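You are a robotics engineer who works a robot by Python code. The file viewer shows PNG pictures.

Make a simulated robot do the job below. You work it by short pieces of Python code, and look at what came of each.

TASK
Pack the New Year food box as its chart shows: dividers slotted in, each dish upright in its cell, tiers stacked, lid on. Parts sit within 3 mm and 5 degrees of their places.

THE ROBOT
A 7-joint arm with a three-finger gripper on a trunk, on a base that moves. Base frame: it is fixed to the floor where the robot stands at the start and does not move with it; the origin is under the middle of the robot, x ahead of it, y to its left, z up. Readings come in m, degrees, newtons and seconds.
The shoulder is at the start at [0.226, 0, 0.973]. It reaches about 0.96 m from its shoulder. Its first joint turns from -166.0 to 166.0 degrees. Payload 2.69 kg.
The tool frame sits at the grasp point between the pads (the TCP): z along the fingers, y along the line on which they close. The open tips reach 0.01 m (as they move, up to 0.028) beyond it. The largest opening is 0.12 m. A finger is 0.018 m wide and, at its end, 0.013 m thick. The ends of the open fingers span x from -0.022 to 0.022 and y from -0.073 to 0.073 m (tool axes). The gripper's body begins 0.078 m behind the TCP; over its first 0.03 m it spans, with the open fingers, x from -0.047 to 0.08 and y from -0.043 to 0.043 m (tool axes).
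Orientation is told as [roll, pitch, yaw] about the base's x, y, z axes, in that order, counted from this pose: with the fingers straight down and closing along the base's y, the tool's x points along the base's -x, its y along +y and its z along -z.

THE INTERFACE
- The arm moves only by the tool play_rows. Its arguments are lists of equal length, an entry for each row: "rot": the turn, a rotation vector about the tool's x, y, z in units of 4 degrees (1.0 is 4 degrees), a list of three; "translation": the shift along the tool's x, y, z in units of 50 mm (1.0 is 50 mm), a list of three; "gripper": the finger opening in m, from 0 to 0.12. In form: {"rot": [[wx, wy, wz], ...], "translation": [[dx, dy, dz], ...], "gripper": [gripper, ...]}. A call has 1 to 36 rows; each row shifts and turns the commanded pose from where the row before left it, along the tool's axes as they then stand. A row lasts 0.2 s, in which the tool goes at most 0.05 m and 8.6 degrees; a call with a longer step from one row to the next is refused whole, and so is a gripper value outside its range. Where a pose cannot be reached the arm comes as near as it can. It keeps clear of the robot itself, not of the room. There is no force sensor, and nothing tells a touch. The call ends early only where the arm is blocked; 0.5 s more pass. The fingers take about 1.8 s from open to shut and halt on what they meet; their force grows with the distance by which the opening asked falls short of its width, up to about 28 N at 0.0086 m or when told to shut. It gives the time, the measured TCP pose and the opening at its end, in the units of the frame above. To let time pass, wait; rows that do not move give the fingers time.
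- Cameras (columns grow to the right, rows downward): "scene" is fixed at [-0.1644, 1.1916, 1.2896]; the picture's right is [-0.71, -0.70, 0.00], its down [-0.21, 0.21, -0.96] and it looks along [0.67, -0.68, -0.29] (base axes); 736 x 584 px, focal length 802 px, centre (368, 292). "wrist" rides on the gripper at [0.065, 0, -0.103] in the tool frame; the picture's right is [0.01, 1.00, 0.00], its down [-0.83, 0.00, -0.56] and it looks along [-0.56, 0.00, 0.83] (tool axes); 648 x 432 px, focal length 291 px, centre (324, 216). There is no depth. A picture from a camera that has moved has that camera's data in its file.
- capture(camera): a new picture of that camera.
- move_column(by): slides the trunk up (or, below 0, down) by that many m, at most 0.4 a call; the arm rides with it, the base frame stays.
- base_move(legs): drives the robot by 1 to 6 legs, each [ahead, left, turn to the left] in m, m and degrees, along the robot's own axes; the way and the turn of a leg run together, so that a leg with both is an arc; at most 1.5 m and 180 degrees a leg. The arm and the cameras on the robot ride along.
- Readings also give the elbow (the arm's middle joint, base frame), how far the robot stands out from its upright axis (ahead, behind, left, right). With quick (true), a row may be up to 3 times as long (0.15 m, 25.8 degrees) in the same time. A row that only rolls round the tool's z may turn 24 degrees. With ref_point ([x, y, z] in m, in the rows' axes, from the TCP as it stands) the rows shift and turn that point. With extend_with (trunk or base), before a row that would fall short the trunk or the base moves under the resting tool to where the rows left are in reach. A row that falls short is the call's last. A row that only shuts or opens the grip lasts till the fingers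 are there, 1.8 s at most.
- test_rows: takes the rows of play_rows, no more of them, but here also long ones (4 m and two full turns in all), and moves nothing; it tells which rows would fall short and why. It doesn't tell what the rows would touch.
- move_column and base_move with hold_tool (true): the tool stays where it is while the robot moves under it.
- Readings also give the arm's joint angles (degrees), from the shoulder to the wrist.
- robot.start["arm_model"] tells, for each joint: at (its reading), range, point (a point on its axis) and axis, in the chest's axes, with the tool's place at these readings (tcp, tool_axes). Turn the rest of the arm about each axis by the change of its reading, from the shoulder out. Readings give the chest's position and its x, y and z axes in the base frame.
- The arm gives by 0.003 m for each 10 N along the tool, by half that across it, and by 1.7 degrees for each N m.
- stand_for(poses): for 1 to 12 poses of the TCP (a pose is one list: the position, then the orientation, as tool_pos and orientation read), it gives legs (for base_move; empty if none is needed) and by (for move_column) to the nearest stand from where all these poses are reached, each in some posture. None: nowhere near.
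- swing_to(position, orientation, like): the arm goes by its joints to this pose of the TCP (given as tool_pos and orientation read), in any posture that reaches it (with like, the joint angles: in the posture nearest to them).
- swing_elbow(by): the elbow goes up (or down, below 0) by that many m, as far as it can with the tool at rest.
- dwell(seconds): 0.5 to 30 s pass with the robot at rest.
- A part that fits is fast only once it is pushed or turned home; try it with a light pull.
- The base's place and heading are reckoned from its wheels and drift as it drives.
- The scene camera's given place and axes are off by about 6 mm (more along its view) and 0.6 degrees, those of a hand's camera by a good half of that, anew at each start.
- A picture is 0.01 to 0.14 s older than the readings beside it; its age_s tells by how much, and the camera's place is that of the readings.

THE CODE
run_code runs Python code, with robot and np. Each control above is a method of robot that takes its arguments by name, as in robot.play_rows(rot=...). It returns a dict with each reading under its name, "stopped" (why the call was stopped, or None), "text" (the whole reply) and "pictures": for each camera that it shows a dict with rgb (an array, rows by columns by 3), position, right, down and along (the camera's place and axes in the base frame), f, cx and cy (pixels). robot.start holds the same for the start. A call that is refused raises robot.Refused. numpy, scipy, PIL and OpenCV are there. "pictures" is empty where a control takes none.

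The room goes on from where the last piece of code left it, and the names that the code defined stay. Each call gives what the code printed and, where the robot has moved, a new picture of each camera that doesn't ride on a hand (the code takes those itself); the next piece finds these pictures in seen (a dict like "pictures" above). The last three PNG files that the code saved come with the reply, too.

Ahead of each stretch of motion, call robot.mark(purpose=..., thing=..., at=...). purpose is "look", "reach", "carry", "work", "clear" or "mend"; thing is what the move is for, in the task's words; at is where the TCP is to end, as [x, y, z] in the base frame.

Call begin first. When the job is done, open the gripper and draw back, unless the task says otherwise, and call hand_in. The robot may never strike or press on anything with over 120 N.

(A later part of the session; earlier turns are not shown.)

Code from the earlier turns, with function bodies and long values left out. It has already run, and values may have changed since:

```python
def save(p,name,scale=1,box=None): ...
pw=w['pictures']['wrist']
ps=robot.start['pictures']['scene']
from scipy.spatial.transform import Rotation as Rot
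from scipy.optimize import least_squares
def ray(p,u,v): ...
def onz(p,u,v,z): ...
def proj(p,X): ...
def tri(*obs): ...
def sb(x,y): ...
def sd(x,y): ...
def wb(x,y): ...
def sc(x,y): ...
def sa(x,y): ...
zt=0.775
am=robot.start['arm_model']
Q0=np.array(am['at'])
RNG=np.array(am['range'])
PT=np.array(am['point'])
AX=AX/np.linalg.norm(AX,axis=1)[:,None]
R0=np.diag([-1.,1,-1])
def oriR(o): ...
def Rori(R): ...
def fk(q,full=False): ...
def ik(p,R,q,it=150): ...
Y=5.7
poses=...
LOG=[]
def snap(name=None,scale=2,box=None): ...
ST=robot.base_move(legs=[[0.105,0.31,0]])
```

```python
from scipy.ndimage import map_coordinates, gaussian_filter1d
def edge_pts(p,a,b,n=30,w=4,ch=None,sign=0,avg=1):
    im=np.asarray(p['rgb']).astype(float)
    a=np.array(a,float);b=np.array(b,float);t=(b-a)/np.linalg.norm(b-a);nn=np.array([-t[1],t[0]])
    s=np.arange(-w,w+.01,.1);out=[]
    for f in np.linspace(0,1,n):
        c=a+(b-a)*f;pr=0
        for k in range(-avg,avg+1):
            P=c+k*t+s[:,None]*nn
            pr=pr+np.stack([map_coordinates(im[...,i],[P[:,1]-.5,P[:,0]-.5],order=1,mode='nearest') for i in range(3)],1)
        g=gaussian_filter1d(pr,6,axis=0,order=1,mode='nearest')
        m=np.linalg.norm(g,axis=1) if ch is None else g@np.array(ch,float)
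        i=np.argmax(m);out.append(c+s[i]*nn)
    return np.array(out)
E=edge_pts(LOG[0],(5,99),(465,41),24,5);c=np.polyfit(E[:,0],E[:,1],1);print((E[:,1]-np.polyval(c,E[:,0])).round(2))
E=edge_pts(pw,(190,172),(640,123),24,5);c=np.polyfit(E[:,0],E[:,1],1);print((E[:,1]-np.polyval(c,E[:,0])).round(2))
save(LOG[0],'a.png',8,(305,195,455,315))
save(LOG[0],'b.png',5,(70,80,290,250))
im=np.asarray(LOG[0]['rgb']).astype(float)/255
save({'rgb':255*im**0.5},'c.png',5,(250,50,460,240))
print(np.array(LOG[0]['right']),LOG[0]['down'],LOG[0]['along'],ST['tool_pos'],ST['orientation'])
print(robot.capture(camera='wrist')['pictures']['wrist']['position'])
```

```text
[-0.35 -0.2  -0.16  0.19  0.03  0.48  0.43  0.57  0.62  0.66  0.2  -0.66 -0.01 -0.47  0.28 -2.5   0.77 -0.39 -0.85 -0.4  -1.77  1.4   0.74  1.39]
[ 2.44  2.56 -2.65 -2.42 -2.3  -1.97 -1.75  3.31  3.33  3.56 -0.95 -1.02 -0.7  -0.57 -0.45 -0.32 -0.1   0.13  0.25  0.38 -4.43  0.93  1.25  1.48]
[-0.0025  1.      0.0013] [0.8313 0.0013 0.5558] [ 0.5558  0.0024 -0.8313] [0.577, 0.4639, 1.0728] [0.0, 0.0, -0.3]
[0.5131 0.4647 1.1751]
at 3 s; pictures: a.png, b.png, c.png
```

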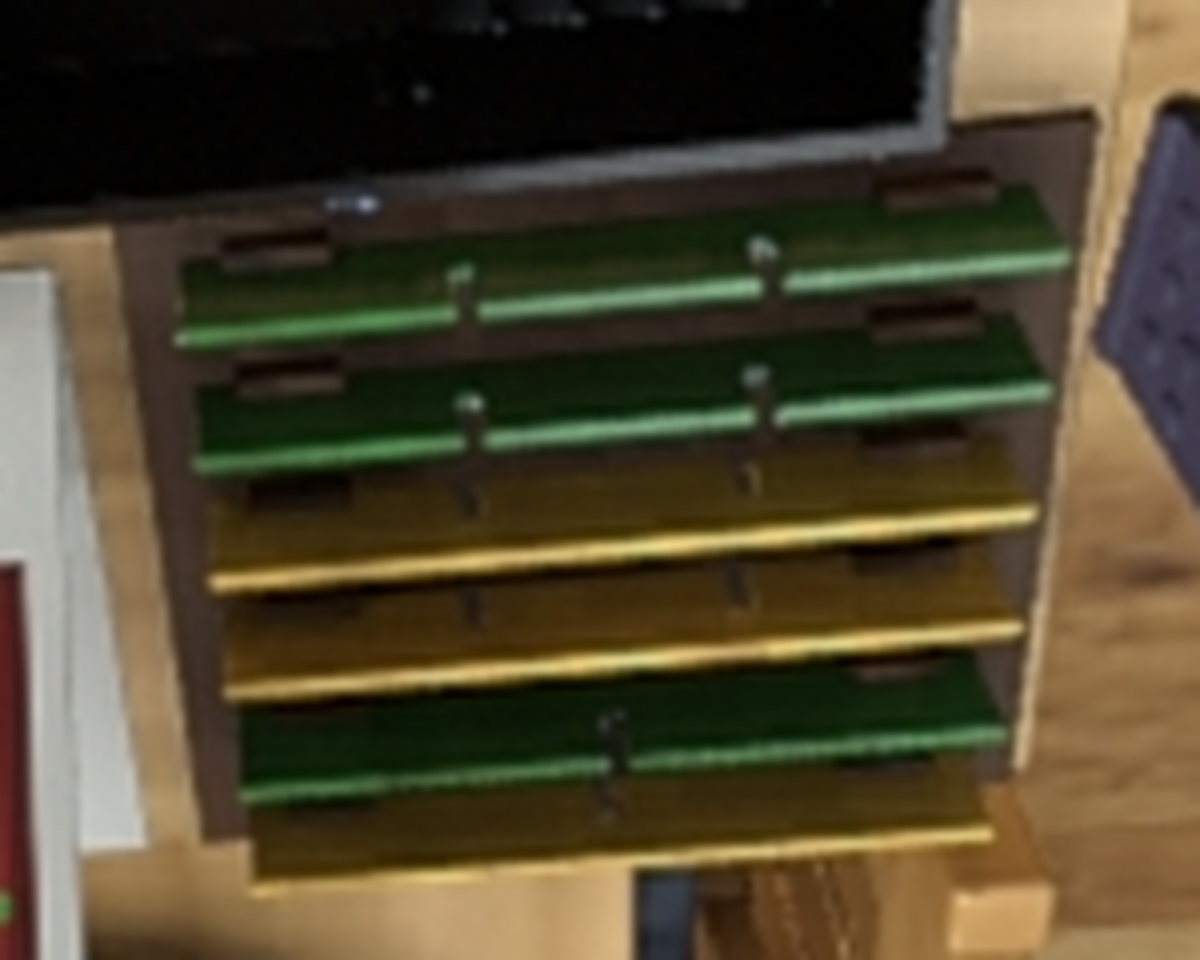

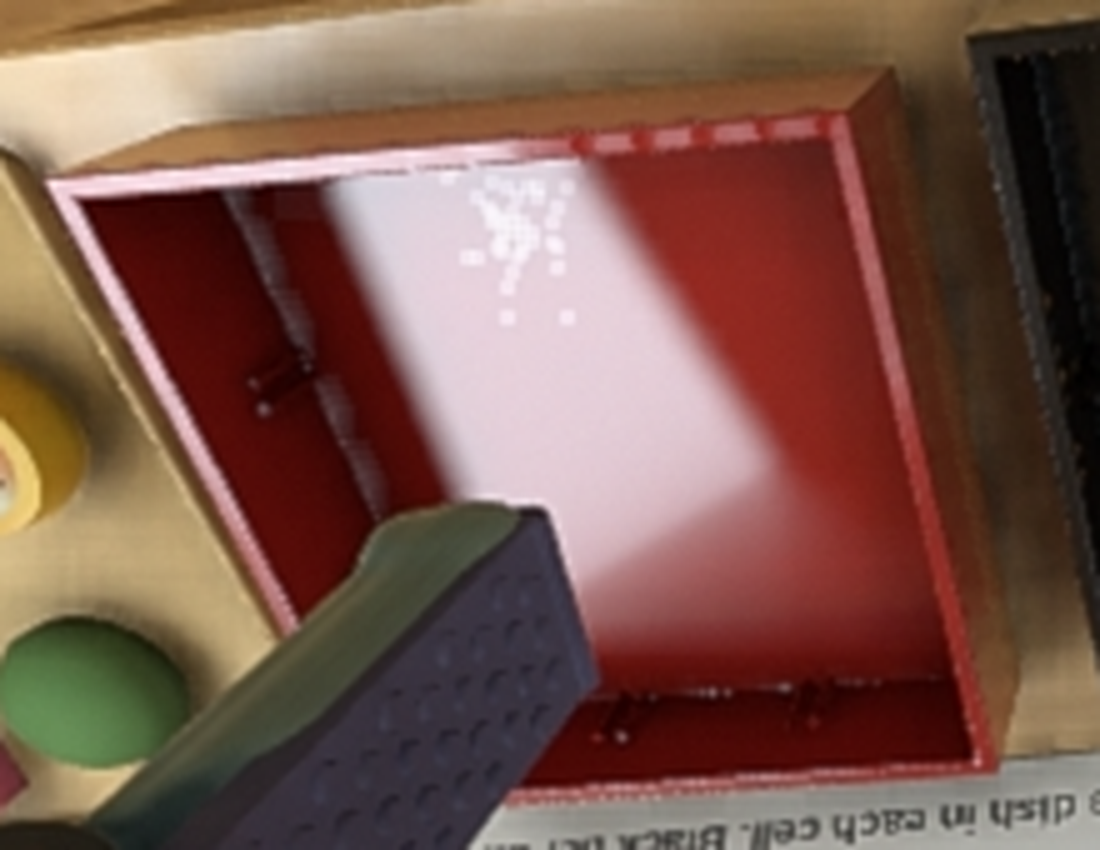

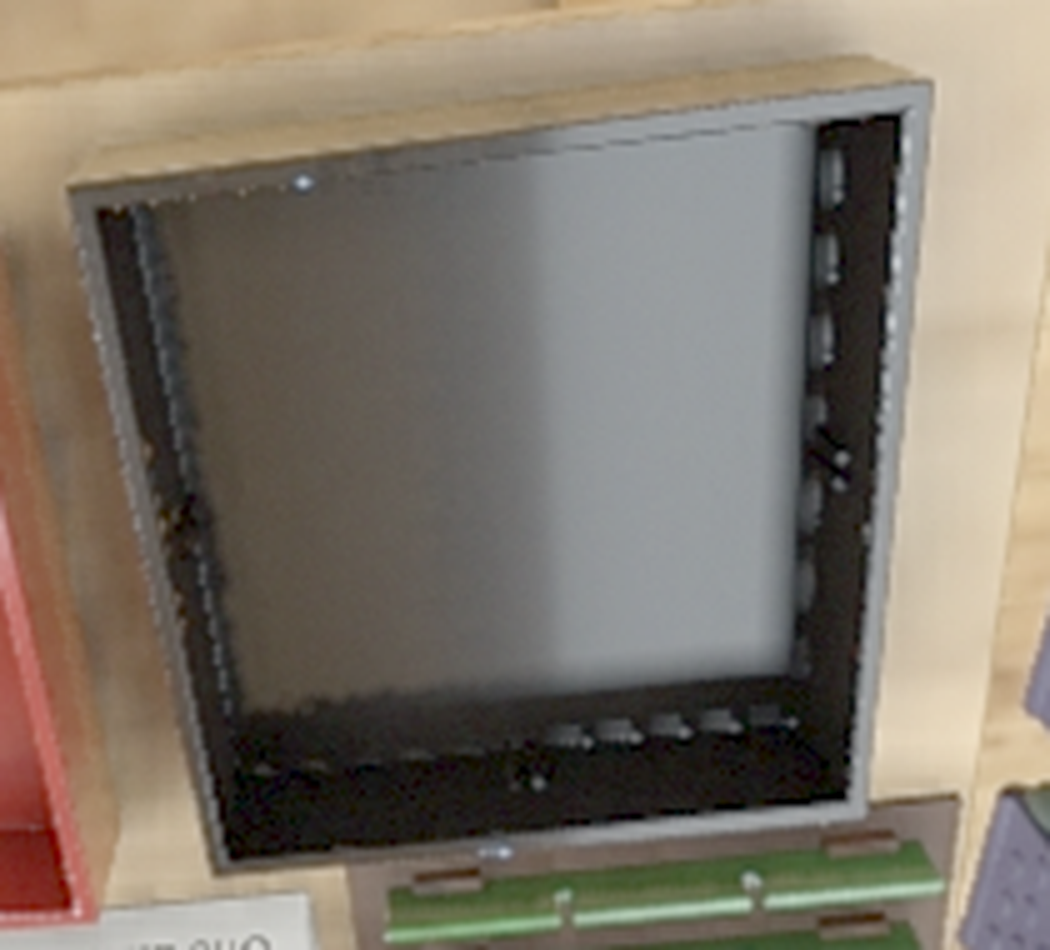

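```python
CMD={'p':np.array([0.5775,0.4643,1.073]),'R':oriR([0,0,-0.22]),'g':0.12}
def plan(wps,start=None,acc=0.35,wmax=38.):
    # wps: dicts p, o (or R), g, v (speed on the leg to it), r (corner radius)
    s0=start or CMD
    P=[np.array(s0['p'],float)];Rs=[s0['R']];G=[s0['g']];V=[];RR=[0]
    for w in wps:
        P.append(np.array(w.get('p',P[-1]),float));Rs.append(w['R'] if 'R' in w else (oriR(w['o']) if 'o' in w else Rs[-1]));G.append(w.get('g',G[-1]));V.append(w.get('v',0.2));RR.append(w.get('r',0.03))
    n=len(P)-1
    def at(i,f):
        rv=Rot.from_matrix(Rs[i].T@Rs[i+1]).as_rotvec()
        return P[i]+(P[i+1]-P[i])*f,Rs[i]@Rot.from_rotvec(rv*f).as_matrix(),G[i]+(G[i+1]-G[i])*f
    L=[np.linalg.norm(P[i+1]-P[i]) for i in range(n)]
    S=[]
    for i in range(n):
        f0=min(.45,RR[i]/max(L[i],1e-6),.45*L[i-1]/max(L[i],1e-6)) if i>0 else 0
        f1=min(.45,RR[i+1]/max(L[i],1e-6),.45*L[i+1]/max(L[i],1e-6)) if i<n-1 else 0
        for f in np.linspace(f0,1-f1,40,endpoint=(i==n-1)): S.append((*at(i,f),V[i]))
        if i<n-1:
            f2=min(.45,RR[i+1]/max(L[i+1],1e-6),.45*L[i]/max(L[i+1],1e-6))
            a=at(i,1-f1);c=at(i+1,f2);b=P[i+1]
            ra=Rot.from_matrix(Rs[i+1].T@a[1]).as_rotvec();rc=Rot.from_matrix(Rs[i+1].T@c[1]).as_rotvec()
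            for t in np.linspace(0,1,20,endpoint=False):
                S.append(((1-t)**2*a[0]+2*t*(1-t)*b+t*t*c[0],Rs[i+1]@Rot.from_rotvec((1-t)**2*ra+t*t*rc).as_matrix(),(1-t)**2*a[2]+2*t*(1-t)*G[i+1]+t*t*c[2],V[i]*(1-t)+V[i+1]*t))
    ds=[];vl=[]
    for a,b in zip(S[:-1],S[1:]):
        d=np.linalg.norm(b[0]-a[0]);th=np.degrees(np.linalg.norm(Rot.from_matrix(a[1].T@b[1]).as_rotvec()))
        dt=max(d/a[3],th/wmax,abs(b[2]-a[2])/0.06,1e-7);e=max(d,th*0.003,abs(b[2]-a[2]),1e-9)
        ds.append(e);vl.append(e/dt if e>1e-8 else 1.)
    ds=np.array(ds);v=np.r_[0,np.minimum(vl[:-1],vl[1:]),0]
    for i in range(1,len(v)): v[i]=min(v[i],np.sqrt(v[i-1]**2+2*acc*ds[i-1]))
    for i in range(len(v)-2,-1,-1): v[i]=min(v[i],np.sqrt(v[i+1]**2+2*acc*ds[i]))
    T=np.r_[0,np.cumsum(2*ds/np.maximum(v[:-1]+v[1:],1e-6))]
    N=max(1,int(np.ceil(T[-1]/0.2)));out=[]
    for t in np.linspace(0,T[-1],N+1)[1:]:
        i=min(np.searchsorted(T,t,side='right')-1,len(S)-2);f=(t-T[i])/max(T[i+1]-T[i],1e-12)
        a,b=S[i],S[i+1]
        out.append((a[0]+(b[0]-a[0])*f,a[1]@Rot.from_rotvec(Rot.from_matrix(a[1].T@b[1]).as_rotvec()*f).as_matrix(),a[2]+(b[2]-a[2])*f))
    return out
def torows(path,start=None):
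    s0=start or CMD;p,R=s0['p'],s0['R'];rot=[];tr=[];gr=[]
    for q,Q,g in path:
        tr.append((R.T@(q-p)/0.05).tolist());rot.append((np.degrees(Rot.from_matrix(R.T@Q).as_rotvec())/4).tolist());gr.append(float(np.clip(g,0,0.12)));p,R=q,Q
    return dict(rot=rot,translation=tr,gripper=gr)
HIST=[]
def play(path):
    global ST
    for k in range(0,len(path),36):
        pa=path[k:k+36];ST=robot.play_rows(**torows(pa))
        CMD.update(p=np.array(pa[-1][0]),R=pa[-1][1],g=pa[-1][2])
        dp=np.array(ST['tool_pos'])-CMD['p'];dr=np.degrees(Rot.from_matrix(oriR(ST['orientation'])@CMD['R'].T).as_rotvec())
        HIST.append((CMD['p'].copy(),Rori(CMD['R']),dp,dr))
        print('t',ST['time'],'rows',len(pa),'pos',ST['tool_pos'],ST['orientation'],'open',ST['opening'],'| err mm',(dp*1000).round(1),'deg',dr.round(2),'| q',ST['joint angles'],'chest z',ST['chest position'][2])
        if ST['stopped']: print('STOPPED',ST['stopped'],ST['text']);return False
    return True
def move(*wps,**k): return play(plan(list(wps),**k))
def test(*wps,**k):
    pa=plan(list(wps),**k);print(len(pa),robot.test_rows(**torows(pa[:36]))['text'])
def grip(g): return play([(CMD['p'],CMD['R'],g)])
def snap(name=None,scale=2,box=None):
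    p=dict(robot.capture(camera='wrist')['pictures']['wrist'])
    p['tp']=np.array(ST['tool_pos']);p['to']=np.array(ST['orientation']);p['open']=ST['opening'];p['cp']=CMD['p'].copy();p['cR']=CMD['R'].copy()
    LOG.append(p)
    if name: save(p,name,scale,box)
    print('pic',len(LOG)-1)
    return p
LOG[0]['cp']=CMD['p'].copy();LOG[0]['cR']=CMD['R'].copy()
def a8(x,y): return (LOG[0],305+x/8,195+y/8)
for z in (0.80,0.81):
  for l,r in [((178,338),(1068,257)),((196,463),(1050,390)),((210,584),(1035,513)),((250,890),(992,833))]:
    A,B=onz(*a8(*l),z),onz(*a8(*r),z);print(z,A,B,(A+B)/2,np.linalg.norm(A-B).round(4),np.degrees(np.arctan2(A[0]-B[0],B[1]-A[1])).round(1))
print(tri(a8(1068,257),sc(565,488)),tri(a8(992,833),sc(138,312)),tri(a8(250,890),sc(697,113)))
print(tri((LOG[0],70+48/5,80+182/5),wb(1028,180)))
camT={'position':np.array([.065,0,-.1025]),'right':np.array([.003,1,0]),'down':np.array([-.8312,.003,-.556]),'along':np.array([-.556,.002,.8312]),'f':291.1,'cx':324,'cy':216}
for u,v,y in [(358,365,-.06),(378,432,-.06),(262,580,-.06),(180,490,-.06),(932,308,.06),(910,383,.06),(900,417,.06),(884,470,.06),(980,630,.06)]:
    o,d=ray(camT,u/2,v/2);print(o+d*(y-o[1])/d[1])
```

```text
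0.8 [0.8055 0.4712 0.8   ] [0.7849 0.6481 0.8   ] [0.7952 0.5596 0.8   ] 0.1781 6.7
0.8 [0.839  0.4753 0.8   ] [0.8189 0.6519 0.8   ] [0.8289 0.5636 0.8   ] 0.1777 6.5
0.8 [0.874  0.4788 0.8   ] [0.8529 0.656  0.8   ] [0.8634 0.5674 0.8   ] 0.1785 6.8
0.8 [0.9761 0.4903 0.8   ] [0.9553 0.6675 0.8   ] [0.9657 0.5789 0.8   ] 0.1785 6.7
0.81 [0.7977 0.471  0.81  ] [0.7776 0.6432 0.81  ] [0.7877 0.5571 0.81  ] 0.1734 6.7
0.81 [0.8303 0.475  0.81  ] [0.8107 0.6469 0.81  ] [0.8205 0.5609 0.81  ] 0.173 6.5
0.81 [0.8644 0.4784 0.81  ] [0.8438 0.6509 0.81  ] [0.8541 0.5647 0.81  ] 0.1737 6.8
0.81 [0.9638 0.4896 0.81  ] [0.9435 0.6621 0.81  ] [0.9536 0.5759 0.81  ] 0.1738 6.7
(array([0.7917, 0.653 , 0.799 ]), [0.0057, 0.0057]) (array([0.967 , 0.6738, 0.7978]), [0.0064, 0.0064]) (array([0.9841, 0.4933, 0.8012]), [0.0066, 0.0066])
(array([0.6074, 0.1761, 0.8229]), [0.0001, 0.0001])
[ 0.0092 -0.06    0.0057]
[-0.0074 -0.06    0.0055]
[-0.0049 -0.06   -0.0398]
[ 0.017  -0.06   -0.0444]
[0.0187 0.06   0.014 ]
[0.0006 0.06   0.0141]
[-0.0086  0.06    0.0142]
[-0.0247  0.06    0.0145]
[-0.0226  0.06   -0.0353]
at 3 s; pictures: none, as the robot has not moved
```

```python
robot.mark(purpose='reach',thing='green divider',at=[0.795,0.56,0.81])
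move(dict(p=[0.68,0.505,0.985],o=[0,0,-45],g=0.07))
snap('a.png')
move(dict(p=[0.795,0.56,0.885],o=[0,0,-83.3],g=0.024))
p=snap('b.png')
```

```text
t 5.3 rows 8 pos [0.6807, 0.5036, 0.984] [-0.2, 0.1, -44.7] open 0.0698 | err mm [ 0.7 -1.4 -1. ] deg [-0.07  0.21  0.3 ] | q [33.2, 115.0, -68.0, 109.8, -58.3, 100.1, -51.0] chest z 0.9734
pic 1
t 7.9 rows 8 pos [0.7968, 0.5583, 0.8847] [-0.1, 0.0, -83.5] open 0.0236 | err mm [ 1.8 -1.7 -0.3] deg [-0.01  0.1  -0.2 ] | q [19.9, 110.6, -87.9, 92.4, -69.2, 91.2, -23.7] chest z 0.9731
pic 2
at 8 s; pictures: scene, a.png, b.png
```

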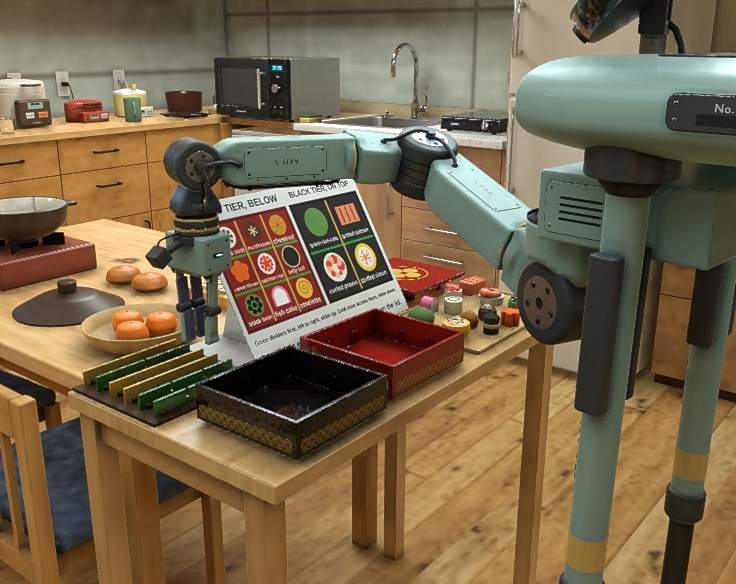

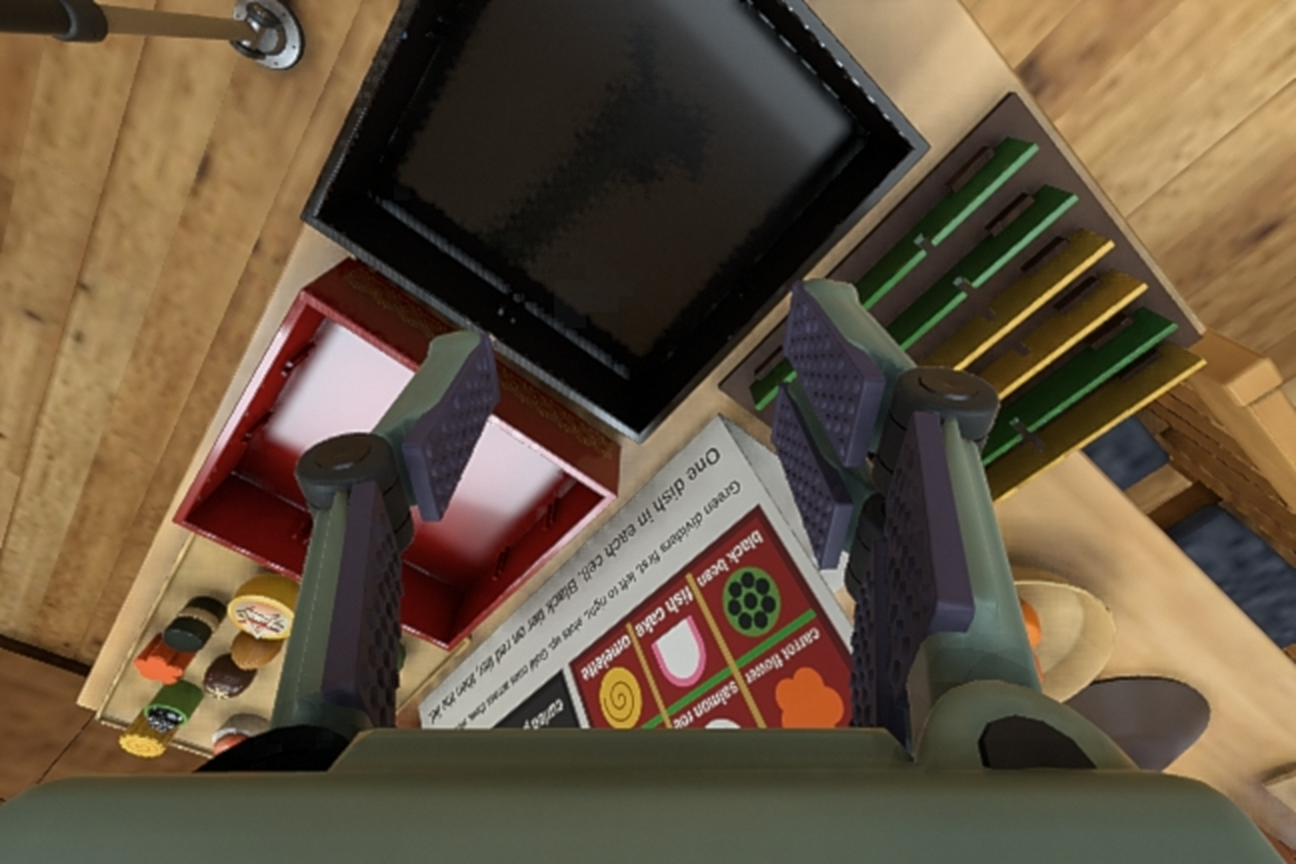

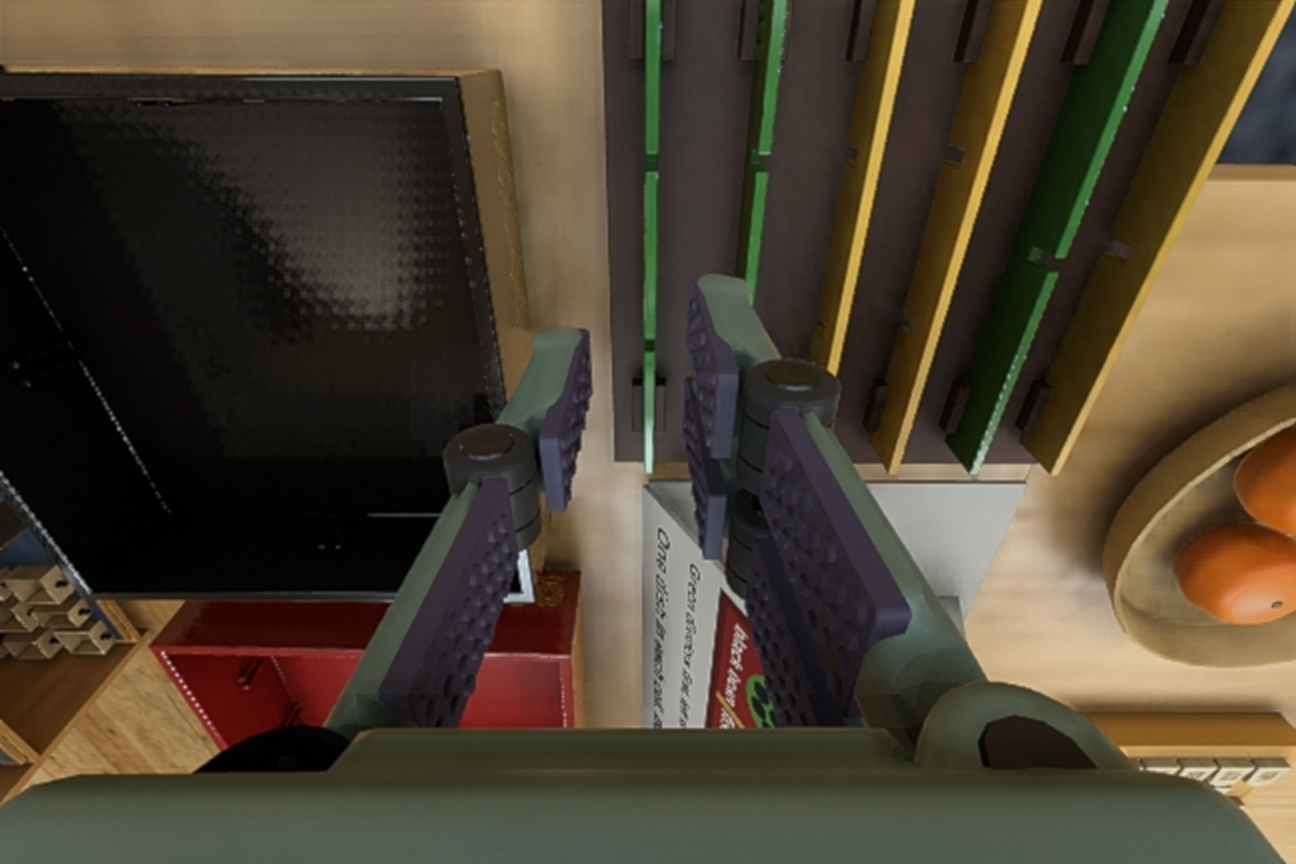

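```python
def camRt(p): return np.stack([p['right'],p['down'],p['along']],1),np.array(p['position'])
pw=dict(pw);pw['tp']=np.array(robot.start['tool_pos']);pw['to']=np.array(robot.start['orientation'])
for p in [pw]+LOG:
    Rc,tc=camRt(p);Rt=oriR(p['to'])
    print(Rt.T@(tc-p['tp']),Rot.from_matrix(Rt.T@Rc).as_euler('xyz',degrees=True))
save(LOG[1],'a.png',6,(410,30,620,260))
save(LOG[1],'b.png',5,(75,90,335,335))
save(LOG[2],'c.png',5,(210,120,440,300))
```

```text
[ 0.0647 -0.0002 -0.1016] [-33.7917  -0.0354  89.7182]
[ 0.0639  0.0005 -0.1023] [-33.7664   0.0737  89.5592]
[ 0.0639  0.0006 -0.1027] [-33.6423   0.0857  89.7507]
[ 0.0642 -0.0012 -0.1039] [-33.7428   0.0131  89.6972]
at 8 s; pictures: a.png, b.png, c.png
```

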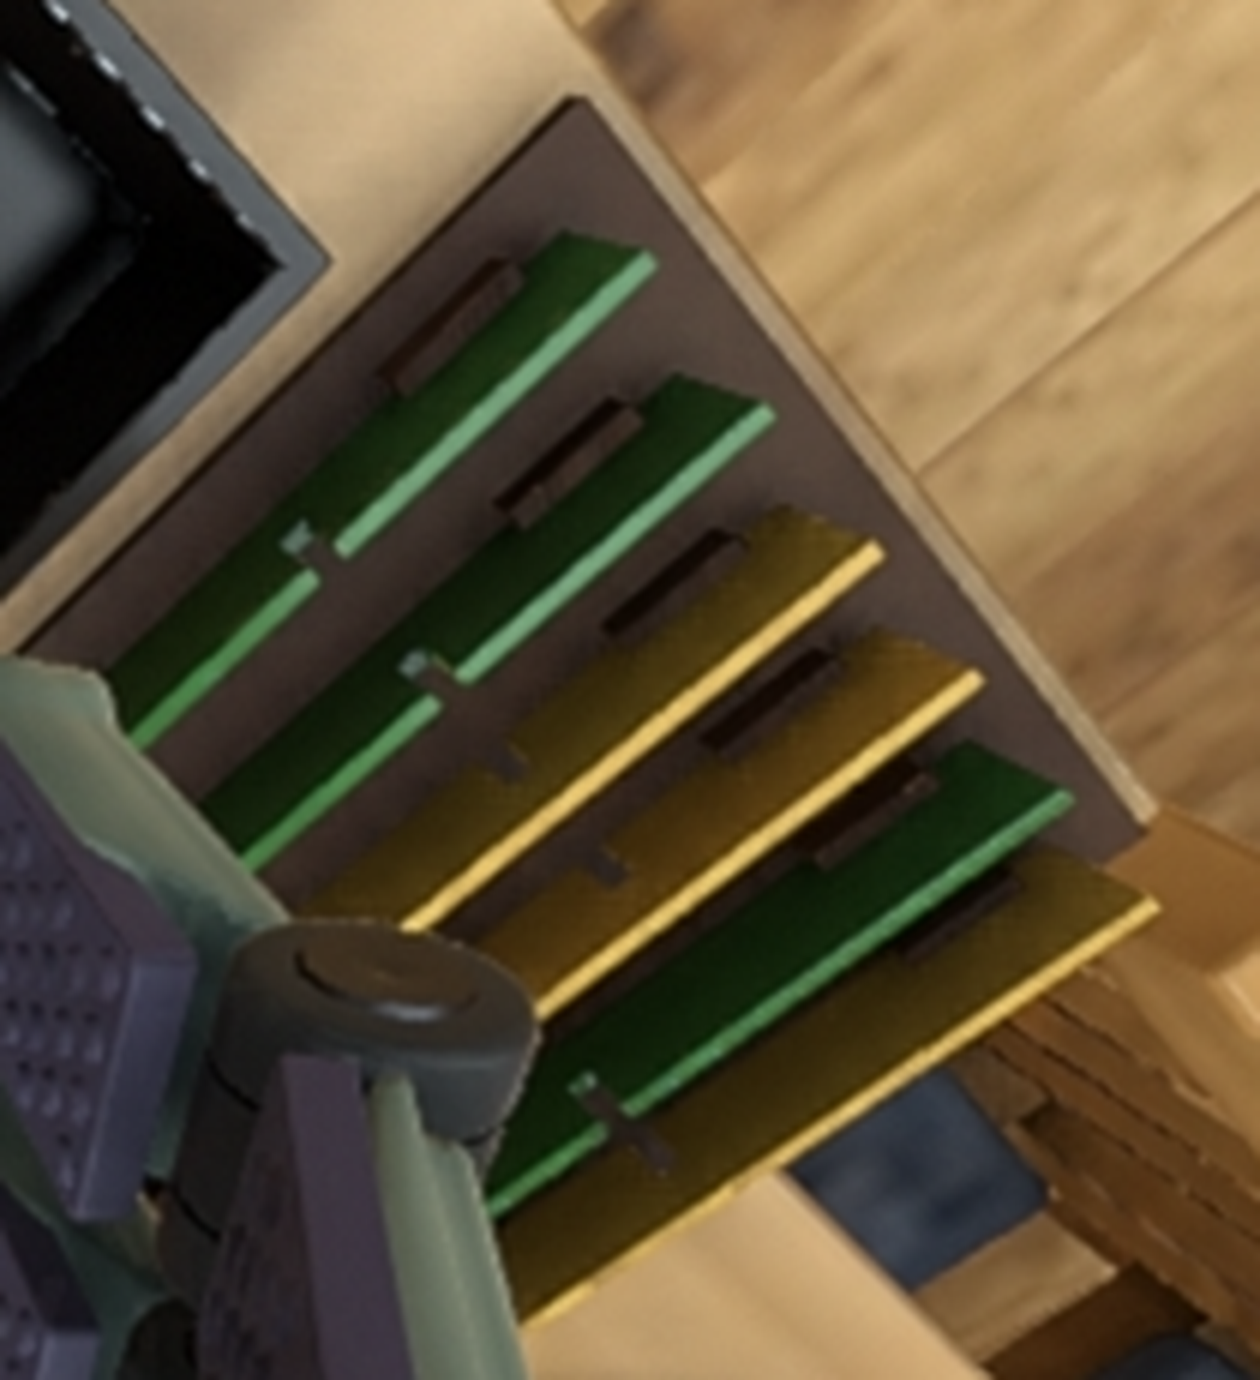

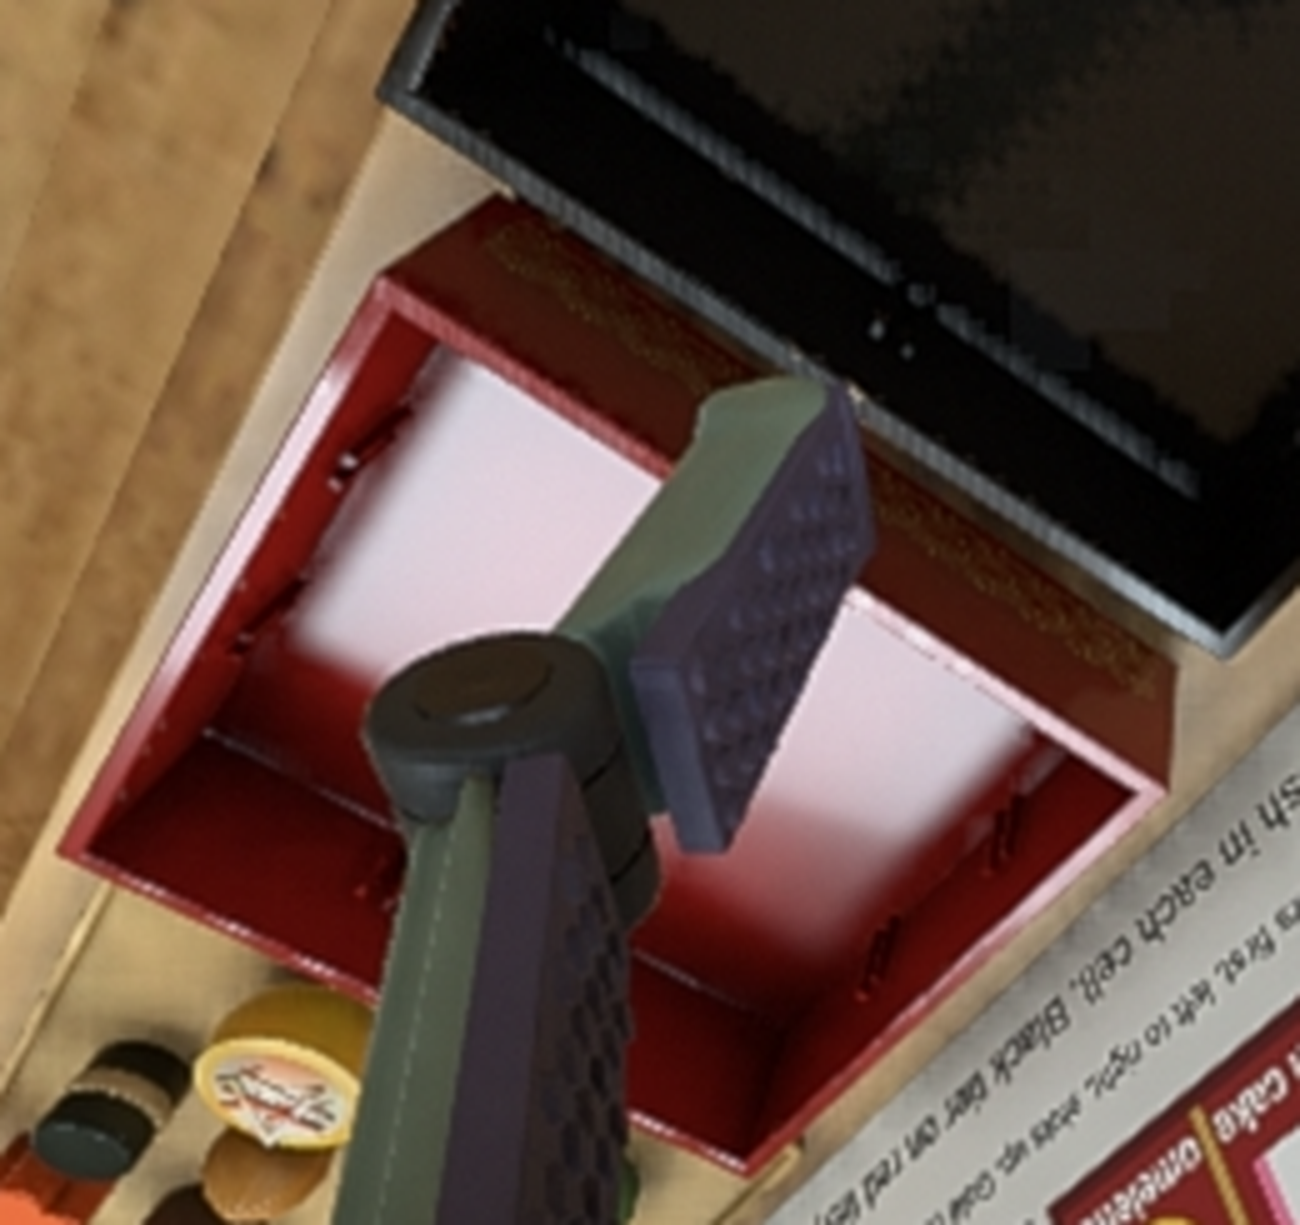

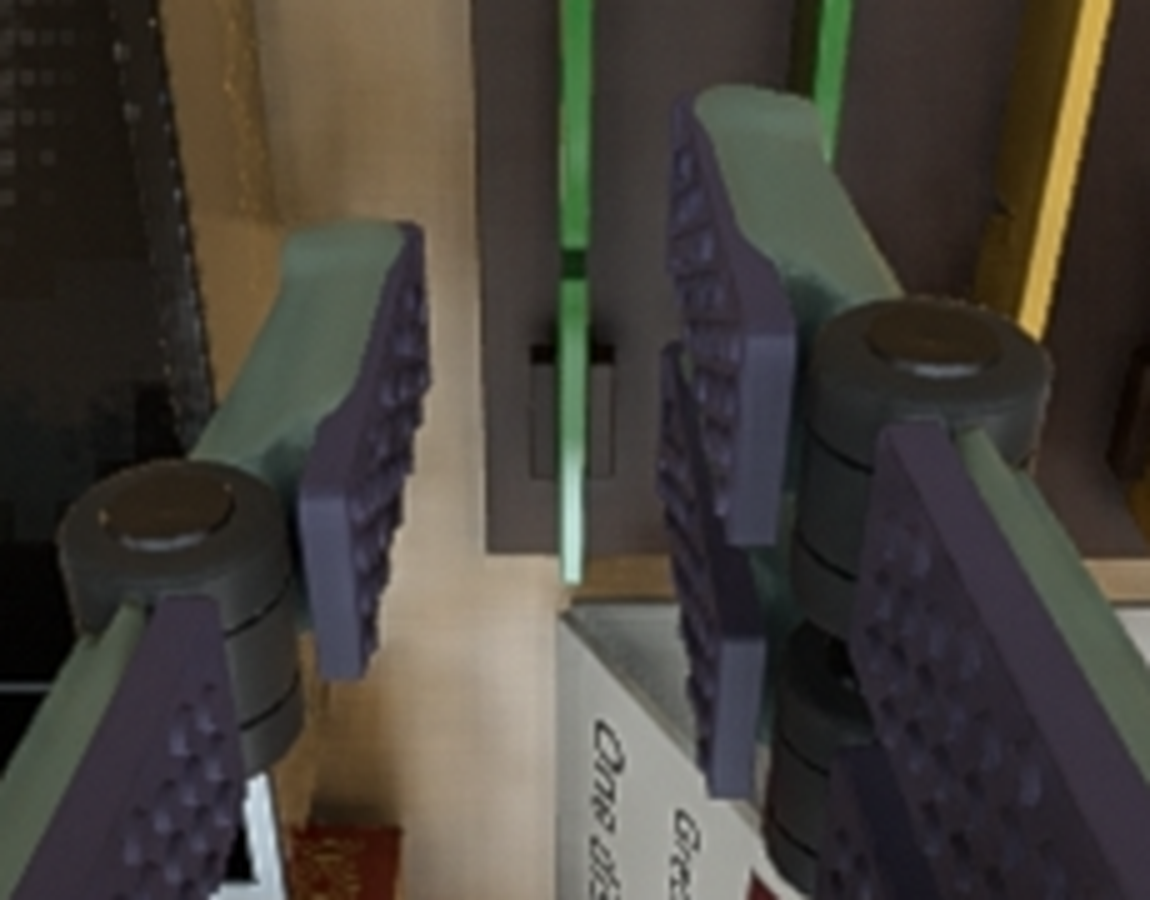

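```python
from PIL import ImageDraw
MT0=np.array([0.0642,-0.0001,-0.1026]);MR0=Rot.from_euler('xyz',[-33.735,0.034,89.68],degrees=True).as_matrix()
def rv(v): return Rot.from_rotvec(np.radians(v)).as_matrix()
def toolpose(p):
    Rc,tc=camRt(p);R1=oriR(p['to']);R2=Rc@MR0.T
    R=Rot.from_matrix([R1,R2]).mean().as_matrix()
    return (p['tp']+tc-R@MT0)/2,R
PAR={};SIG={};PRI={}
def addp(n,v,s): PAR[n]=np.atleast_1d(np.array(v,float));PRI[n]=PAR[n].copy();SIG[n]=np.ones_like(PAR[n])*s
addp('mt',[0,0,0],0.0035);addp('mr',[0,0,0],0.35)
addp('red',[0.695,0.278,5],[.05,.05,10]);addp('blk',[0.655,0.50,7],[.05,.05,10])
addp('W',.096,.01);addp('wall',.005,.003);addp('ztop',.823,.02);addp('dzb',0,.0005)
addp('rack',[0.795,0.56,6.7],[.05,.05,10]);addp('pitch',.0345,.005);addp('L',.089,.01);addp('th',.002,.001);addp('zd',.80,.02);addp('zd2',.003,.01);addp('slot',.03,.005)
for i in range(6): addp('d%d'%i,[0,0],[.0005,.001])
def cam(i,P=PAR):
    p=LOG[i]
    if 'T' not in p: p['T']=toolpose(p)
    t,R=p['T']
    if 'c%d'%i in P: c=P['c%d'%i];t=t+c[:3];R=rv(c[3:])@R
    Rc=R@MR0@rv(P['mr']);tc=t+R@(MT0+P['mt'])
    return dict(position=tc,right=Rc[:,0],down=Rc[:,1],along=Rc[:,2],f=291.1,cx=324.,cy=216.,rgb=p['rgb'],t=t,R=R)
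def loc(fr,u,v,z):
    a=np.radians(fr[2]);return np.array([fr[0]+u*np.cos(a)-v*np.sin(a),fr[1]+u*np.sin(a)+v*np.cos(a),z])
CS={'NL':(-1,1),'NR':(-1,-1),'FL':(1,1),'FR':(1,-1)}
def tc_(n,c,inner=0):
    return lambda P:loc(P[n],*(np.array(CS[c])*(P['W'][0]-inner*P['wall'][0])),P['ztop'][0]+(P['dzb'][0] if n!='red' else 0))
def dv(i,v,side=0,key='L'):
    return lambda P:loc(P['rack'],i*P['pitch'][0]+P['d%d'%i][0]+side*P['th'][0],v*P[key][0]+P['d%d'%i][1],P['zd'][0]+(P['zd2'][0] if i>3 else 0))
PTS=[];EDG=[]
def pt(i,f,xy,o=(0,0),s=2,sig=0.5): PTS.append((i,f,np.array(o)+np.array(xy)/s,sig))
for c,xy in [('NR',(48,182)),('NL',(850,112)),('FL',(998,772))]: pt(0,tc_('red',c),xy,(70,80),5)
for c,xy,xi in [('NR',(66,187),(95,210)),('NL',(933,82),(903,115)),('FL',(866,817),(847,800)),('FR',(215,873),(229,858))]: pt(0,tc_('blk',c),xy,(250,50),5);pt(0,tc_('blk',c,1),xi,(250,50),5)
for i,(r,l) in enumerate([((178,338),(1068,257)),((196,463),(1050,390)),((210,584),(1035,513)),((225,694),(1021,627)),((243,797),(1005,732)),((250,890),(992,833))]): pt(0,dv(i,-1),r,(305,195),8);pt(0,dv(i,1),l,(305,195),8)
for c,xy in [('NL',(378,277)),('NR',(57,853)),('FR',(749,1178)),('FL',(1170,797))]: pt(1,tc_('red',c),xy,(75,90),5)
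for c,xy in [('NR',(375,95)),('FR',(1226,660))]: pt(1,tc_('blk',c),xy,(75,90),5)
pt(1,tc_('blk','FL'),(331,262),(410,30),6);pt(1,tc_('blk','FL',1),(280,265),(410,30),6)
for i,xy in enumerate([(650,255),(770,408),(878,547),(978,677),(1070,795),(1155,902)]): pt(1,dv(i,1),xy,(410,30),6)
pt(1,dv(0,1,key='slot'),(327,562),(410,30),6);pt(1,dv(1,1,key='slot'),(448,691),(410,30),6);pt(1,dv(4,0),(617,1122),(410,30),6)
for n,c,xy in [('blk','FL',(459,77)),('blk','FR',(534,602)),('blk','NR',(93,598)),('red','FL',(573,656)),('red','NL',(160,653))]: pt(2,tc_(n,c),xy,sig=.8)
pt(2,dv(0,-1),(572,585),(210,120),5);pt(2,dv(0,-1,key='slot'),(573,265),(210,120),5)
for i,xy in [(2,(892,472)),(4,(974,474)),(5,(1055,474))]: pt(2,dv(i,-1),xy)
pt(2,dv(0,1,key='slot'),(652,162));pt(2,dv(1,1,key='slot'),(762,163));pt(2,dv(4,0),(1053,265))
def usepic(i):
    if 'c%d'%i not in PAR: addp('c%d'%i,np.zeros(6),[.0004]*3+[.08]*3)
for i in range(3): usepic(i)
EXTRA=[]
def resid(P,names):
    r=[(P[n]-PRI[n])/SIG[n] for n in names];C={}
    for i,f,uv,s in PTS:
        if i not in C: C[i]=cam(i,P)
        r.append((proj(C[i],f(P))-uv)/s)
    for i,fa,fb,E,s in EDG:
        if i not in C: C[i]=cam(i,P)
        c=C[i];n=np.cross(fa(P)-c['position'],fb(P)-c['position']);l=np.array([n@c['right'],n@c['down'],n@c['along']])
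        r.append(((E[:,0]-c['cx'])*l[0]+(E[:,1]-c['cy'])*l[1]+c['f']*l[2])/np.hypot(l[0],l[1])/s)
    for f in EXTRA: r.append(np.atleast_1d(f(P)))
    return np.concatenate(r)
def solve(names=None,show=None):
    names=names or list(PAR);idx=np.cumsum([0]+[len(PAR[n]) for n in names]);sc_=np.concatenate([SIG[n] for n in names]);x0=np.concatenate([PAR[n] for n in names])
    def un(x):
        P=dict(PAR);y=x0+x*sc_
        for k,n in enumerate(names): P[n]=y[idx[k]:idx[k+1]]
        return P
    s=least_squares(lambda x:resid(un(x),names),np.zeros(len(x0)),loss='soft_l1',f_scale=1.5,max_nfev=25,xtol=1e-5,ftol=1e-6,jac='2-point',diff_step=None)
    PAR.update(un(s.x));sd_=np.sqrt(np.diag(np.linalg.inv(s.jac.T@s.jac)))*sc_
    print('rms',np.sqrt(np.mean(s.fun**2)).round(2))
    for k,n in enumerate(names):
        if show is None or n in show: print(n,PAR[n],'+-',sd_[idx[k]:idx[k+1]])
solve()
for i,f,uv,s in PTS:
    e=proj(cam(i),f(PAR))-uv
    if np.abs(e).max()>.7: print(i,uv,e)
```

```text
rms 6.2
mt [ 0.0019  0.0018 -0.0006] +- [0.0014 0.0015 0.0034]
mr [ 0.3505 -0.0459  0.2057] +- [0.1202 0.1997 0.2771]
red [0.6928 0.2767 4.4369] +- [0.0009 0.0009 0.3475]
blk [0.6574 0.5048 6.3486] +- [0.001  0.001  0.3289]
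W [0.0974] +- [0.0004]
wall [0.0056] +- [0.0003]
ztop [0.8166] +- [0.0036]
dzb [-0.0002] +- [0.0004]
rack [0.7987 0.5626 6.4983] +- [0.0013 0.0012 0.3579]
pitch [0.035] +- [0.0003]
L [0.0914] +- [0.0005]
th [0.002] +- [0.001]
zd [0.7886] +- [0.0037]
zd2 [-0.0001] +- [0.0006]
slot [0.0316] +- [0.0003]
d0 [-0.0002  0.0003] +- [0.0004 0.0005]
d1 [-0.      0.0002] +- [0.0004 0.0005]
d2 [0.0005 0.0003] +- [0.0005 0.0005]
d3 [ 0.0001 -0.0001] +- [0.0004 0.0005]
d4 [-0.0002 -0.0004] +- [0.0004 0.0005]
d5 [-0.0001 -0.0003] +- [0.0004 0.0005]
c0 [-0.0001 -0.0001  0.0003 -0.0367  0.004   0.0596] +- [0.0004 0.0004 0.0004 0.0762 0.0727 0.0675]
c1 [ 0.0004  0.0002 -0.0009  0.015  -0.0275  0.0165] +- [0.0004 0.0003 0.0005 0.0683 0.0718 0.0636]
c2 [-0.0002 -0.      0.0003  0.0196 -0.0055 -0.1084] +- [0.0004 0.0004 0.0004 0.0795 0.0737 0.0898]
0 [240.  102.4] [-1.1301  0.425 ]
0 [293.  224.6] [-0.4956  0.8203]
1 [456.6667  74.1667] [-0.7938  0.4295]
2 [229.5  38.5] [-0.5097  0.7955]
2 [267. 301.] [ 1.3568 -1.3638]
2 [ 46.5 299. ] [-1.1856  0.2419]
2 [ 80.  326.5] [-2.3735 -3.5029]
2 [446. 236.] [-39.0533   0.5289]
2 [526.5 132.5] [ 1.0155 -0.2924]
at 8 s; pictures: none, as the robot has not moved
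```

```python
PTS=[q for q in PTS if not(q[0]==2 and (np.allclose(q[2],(446,236)) or np.allclose(q[2],(80,326.5))))]
pt(2,dv(3,-1),(892,472))
def gam(p,g=0.6): return {'rgb':255*(np.asarray(p['rgb'])/255.)**g}
save(gam(LOG[0]),'a.png',8,(80,170,200,300))
save(gam(LOG[0]),'b.png',7,(430,140,560,325))
save(gam(LOG[1]),'c.png',5,(190,130,460,295))
```

```text
at 8 s; pictures: a.png, b.png, c.png
```

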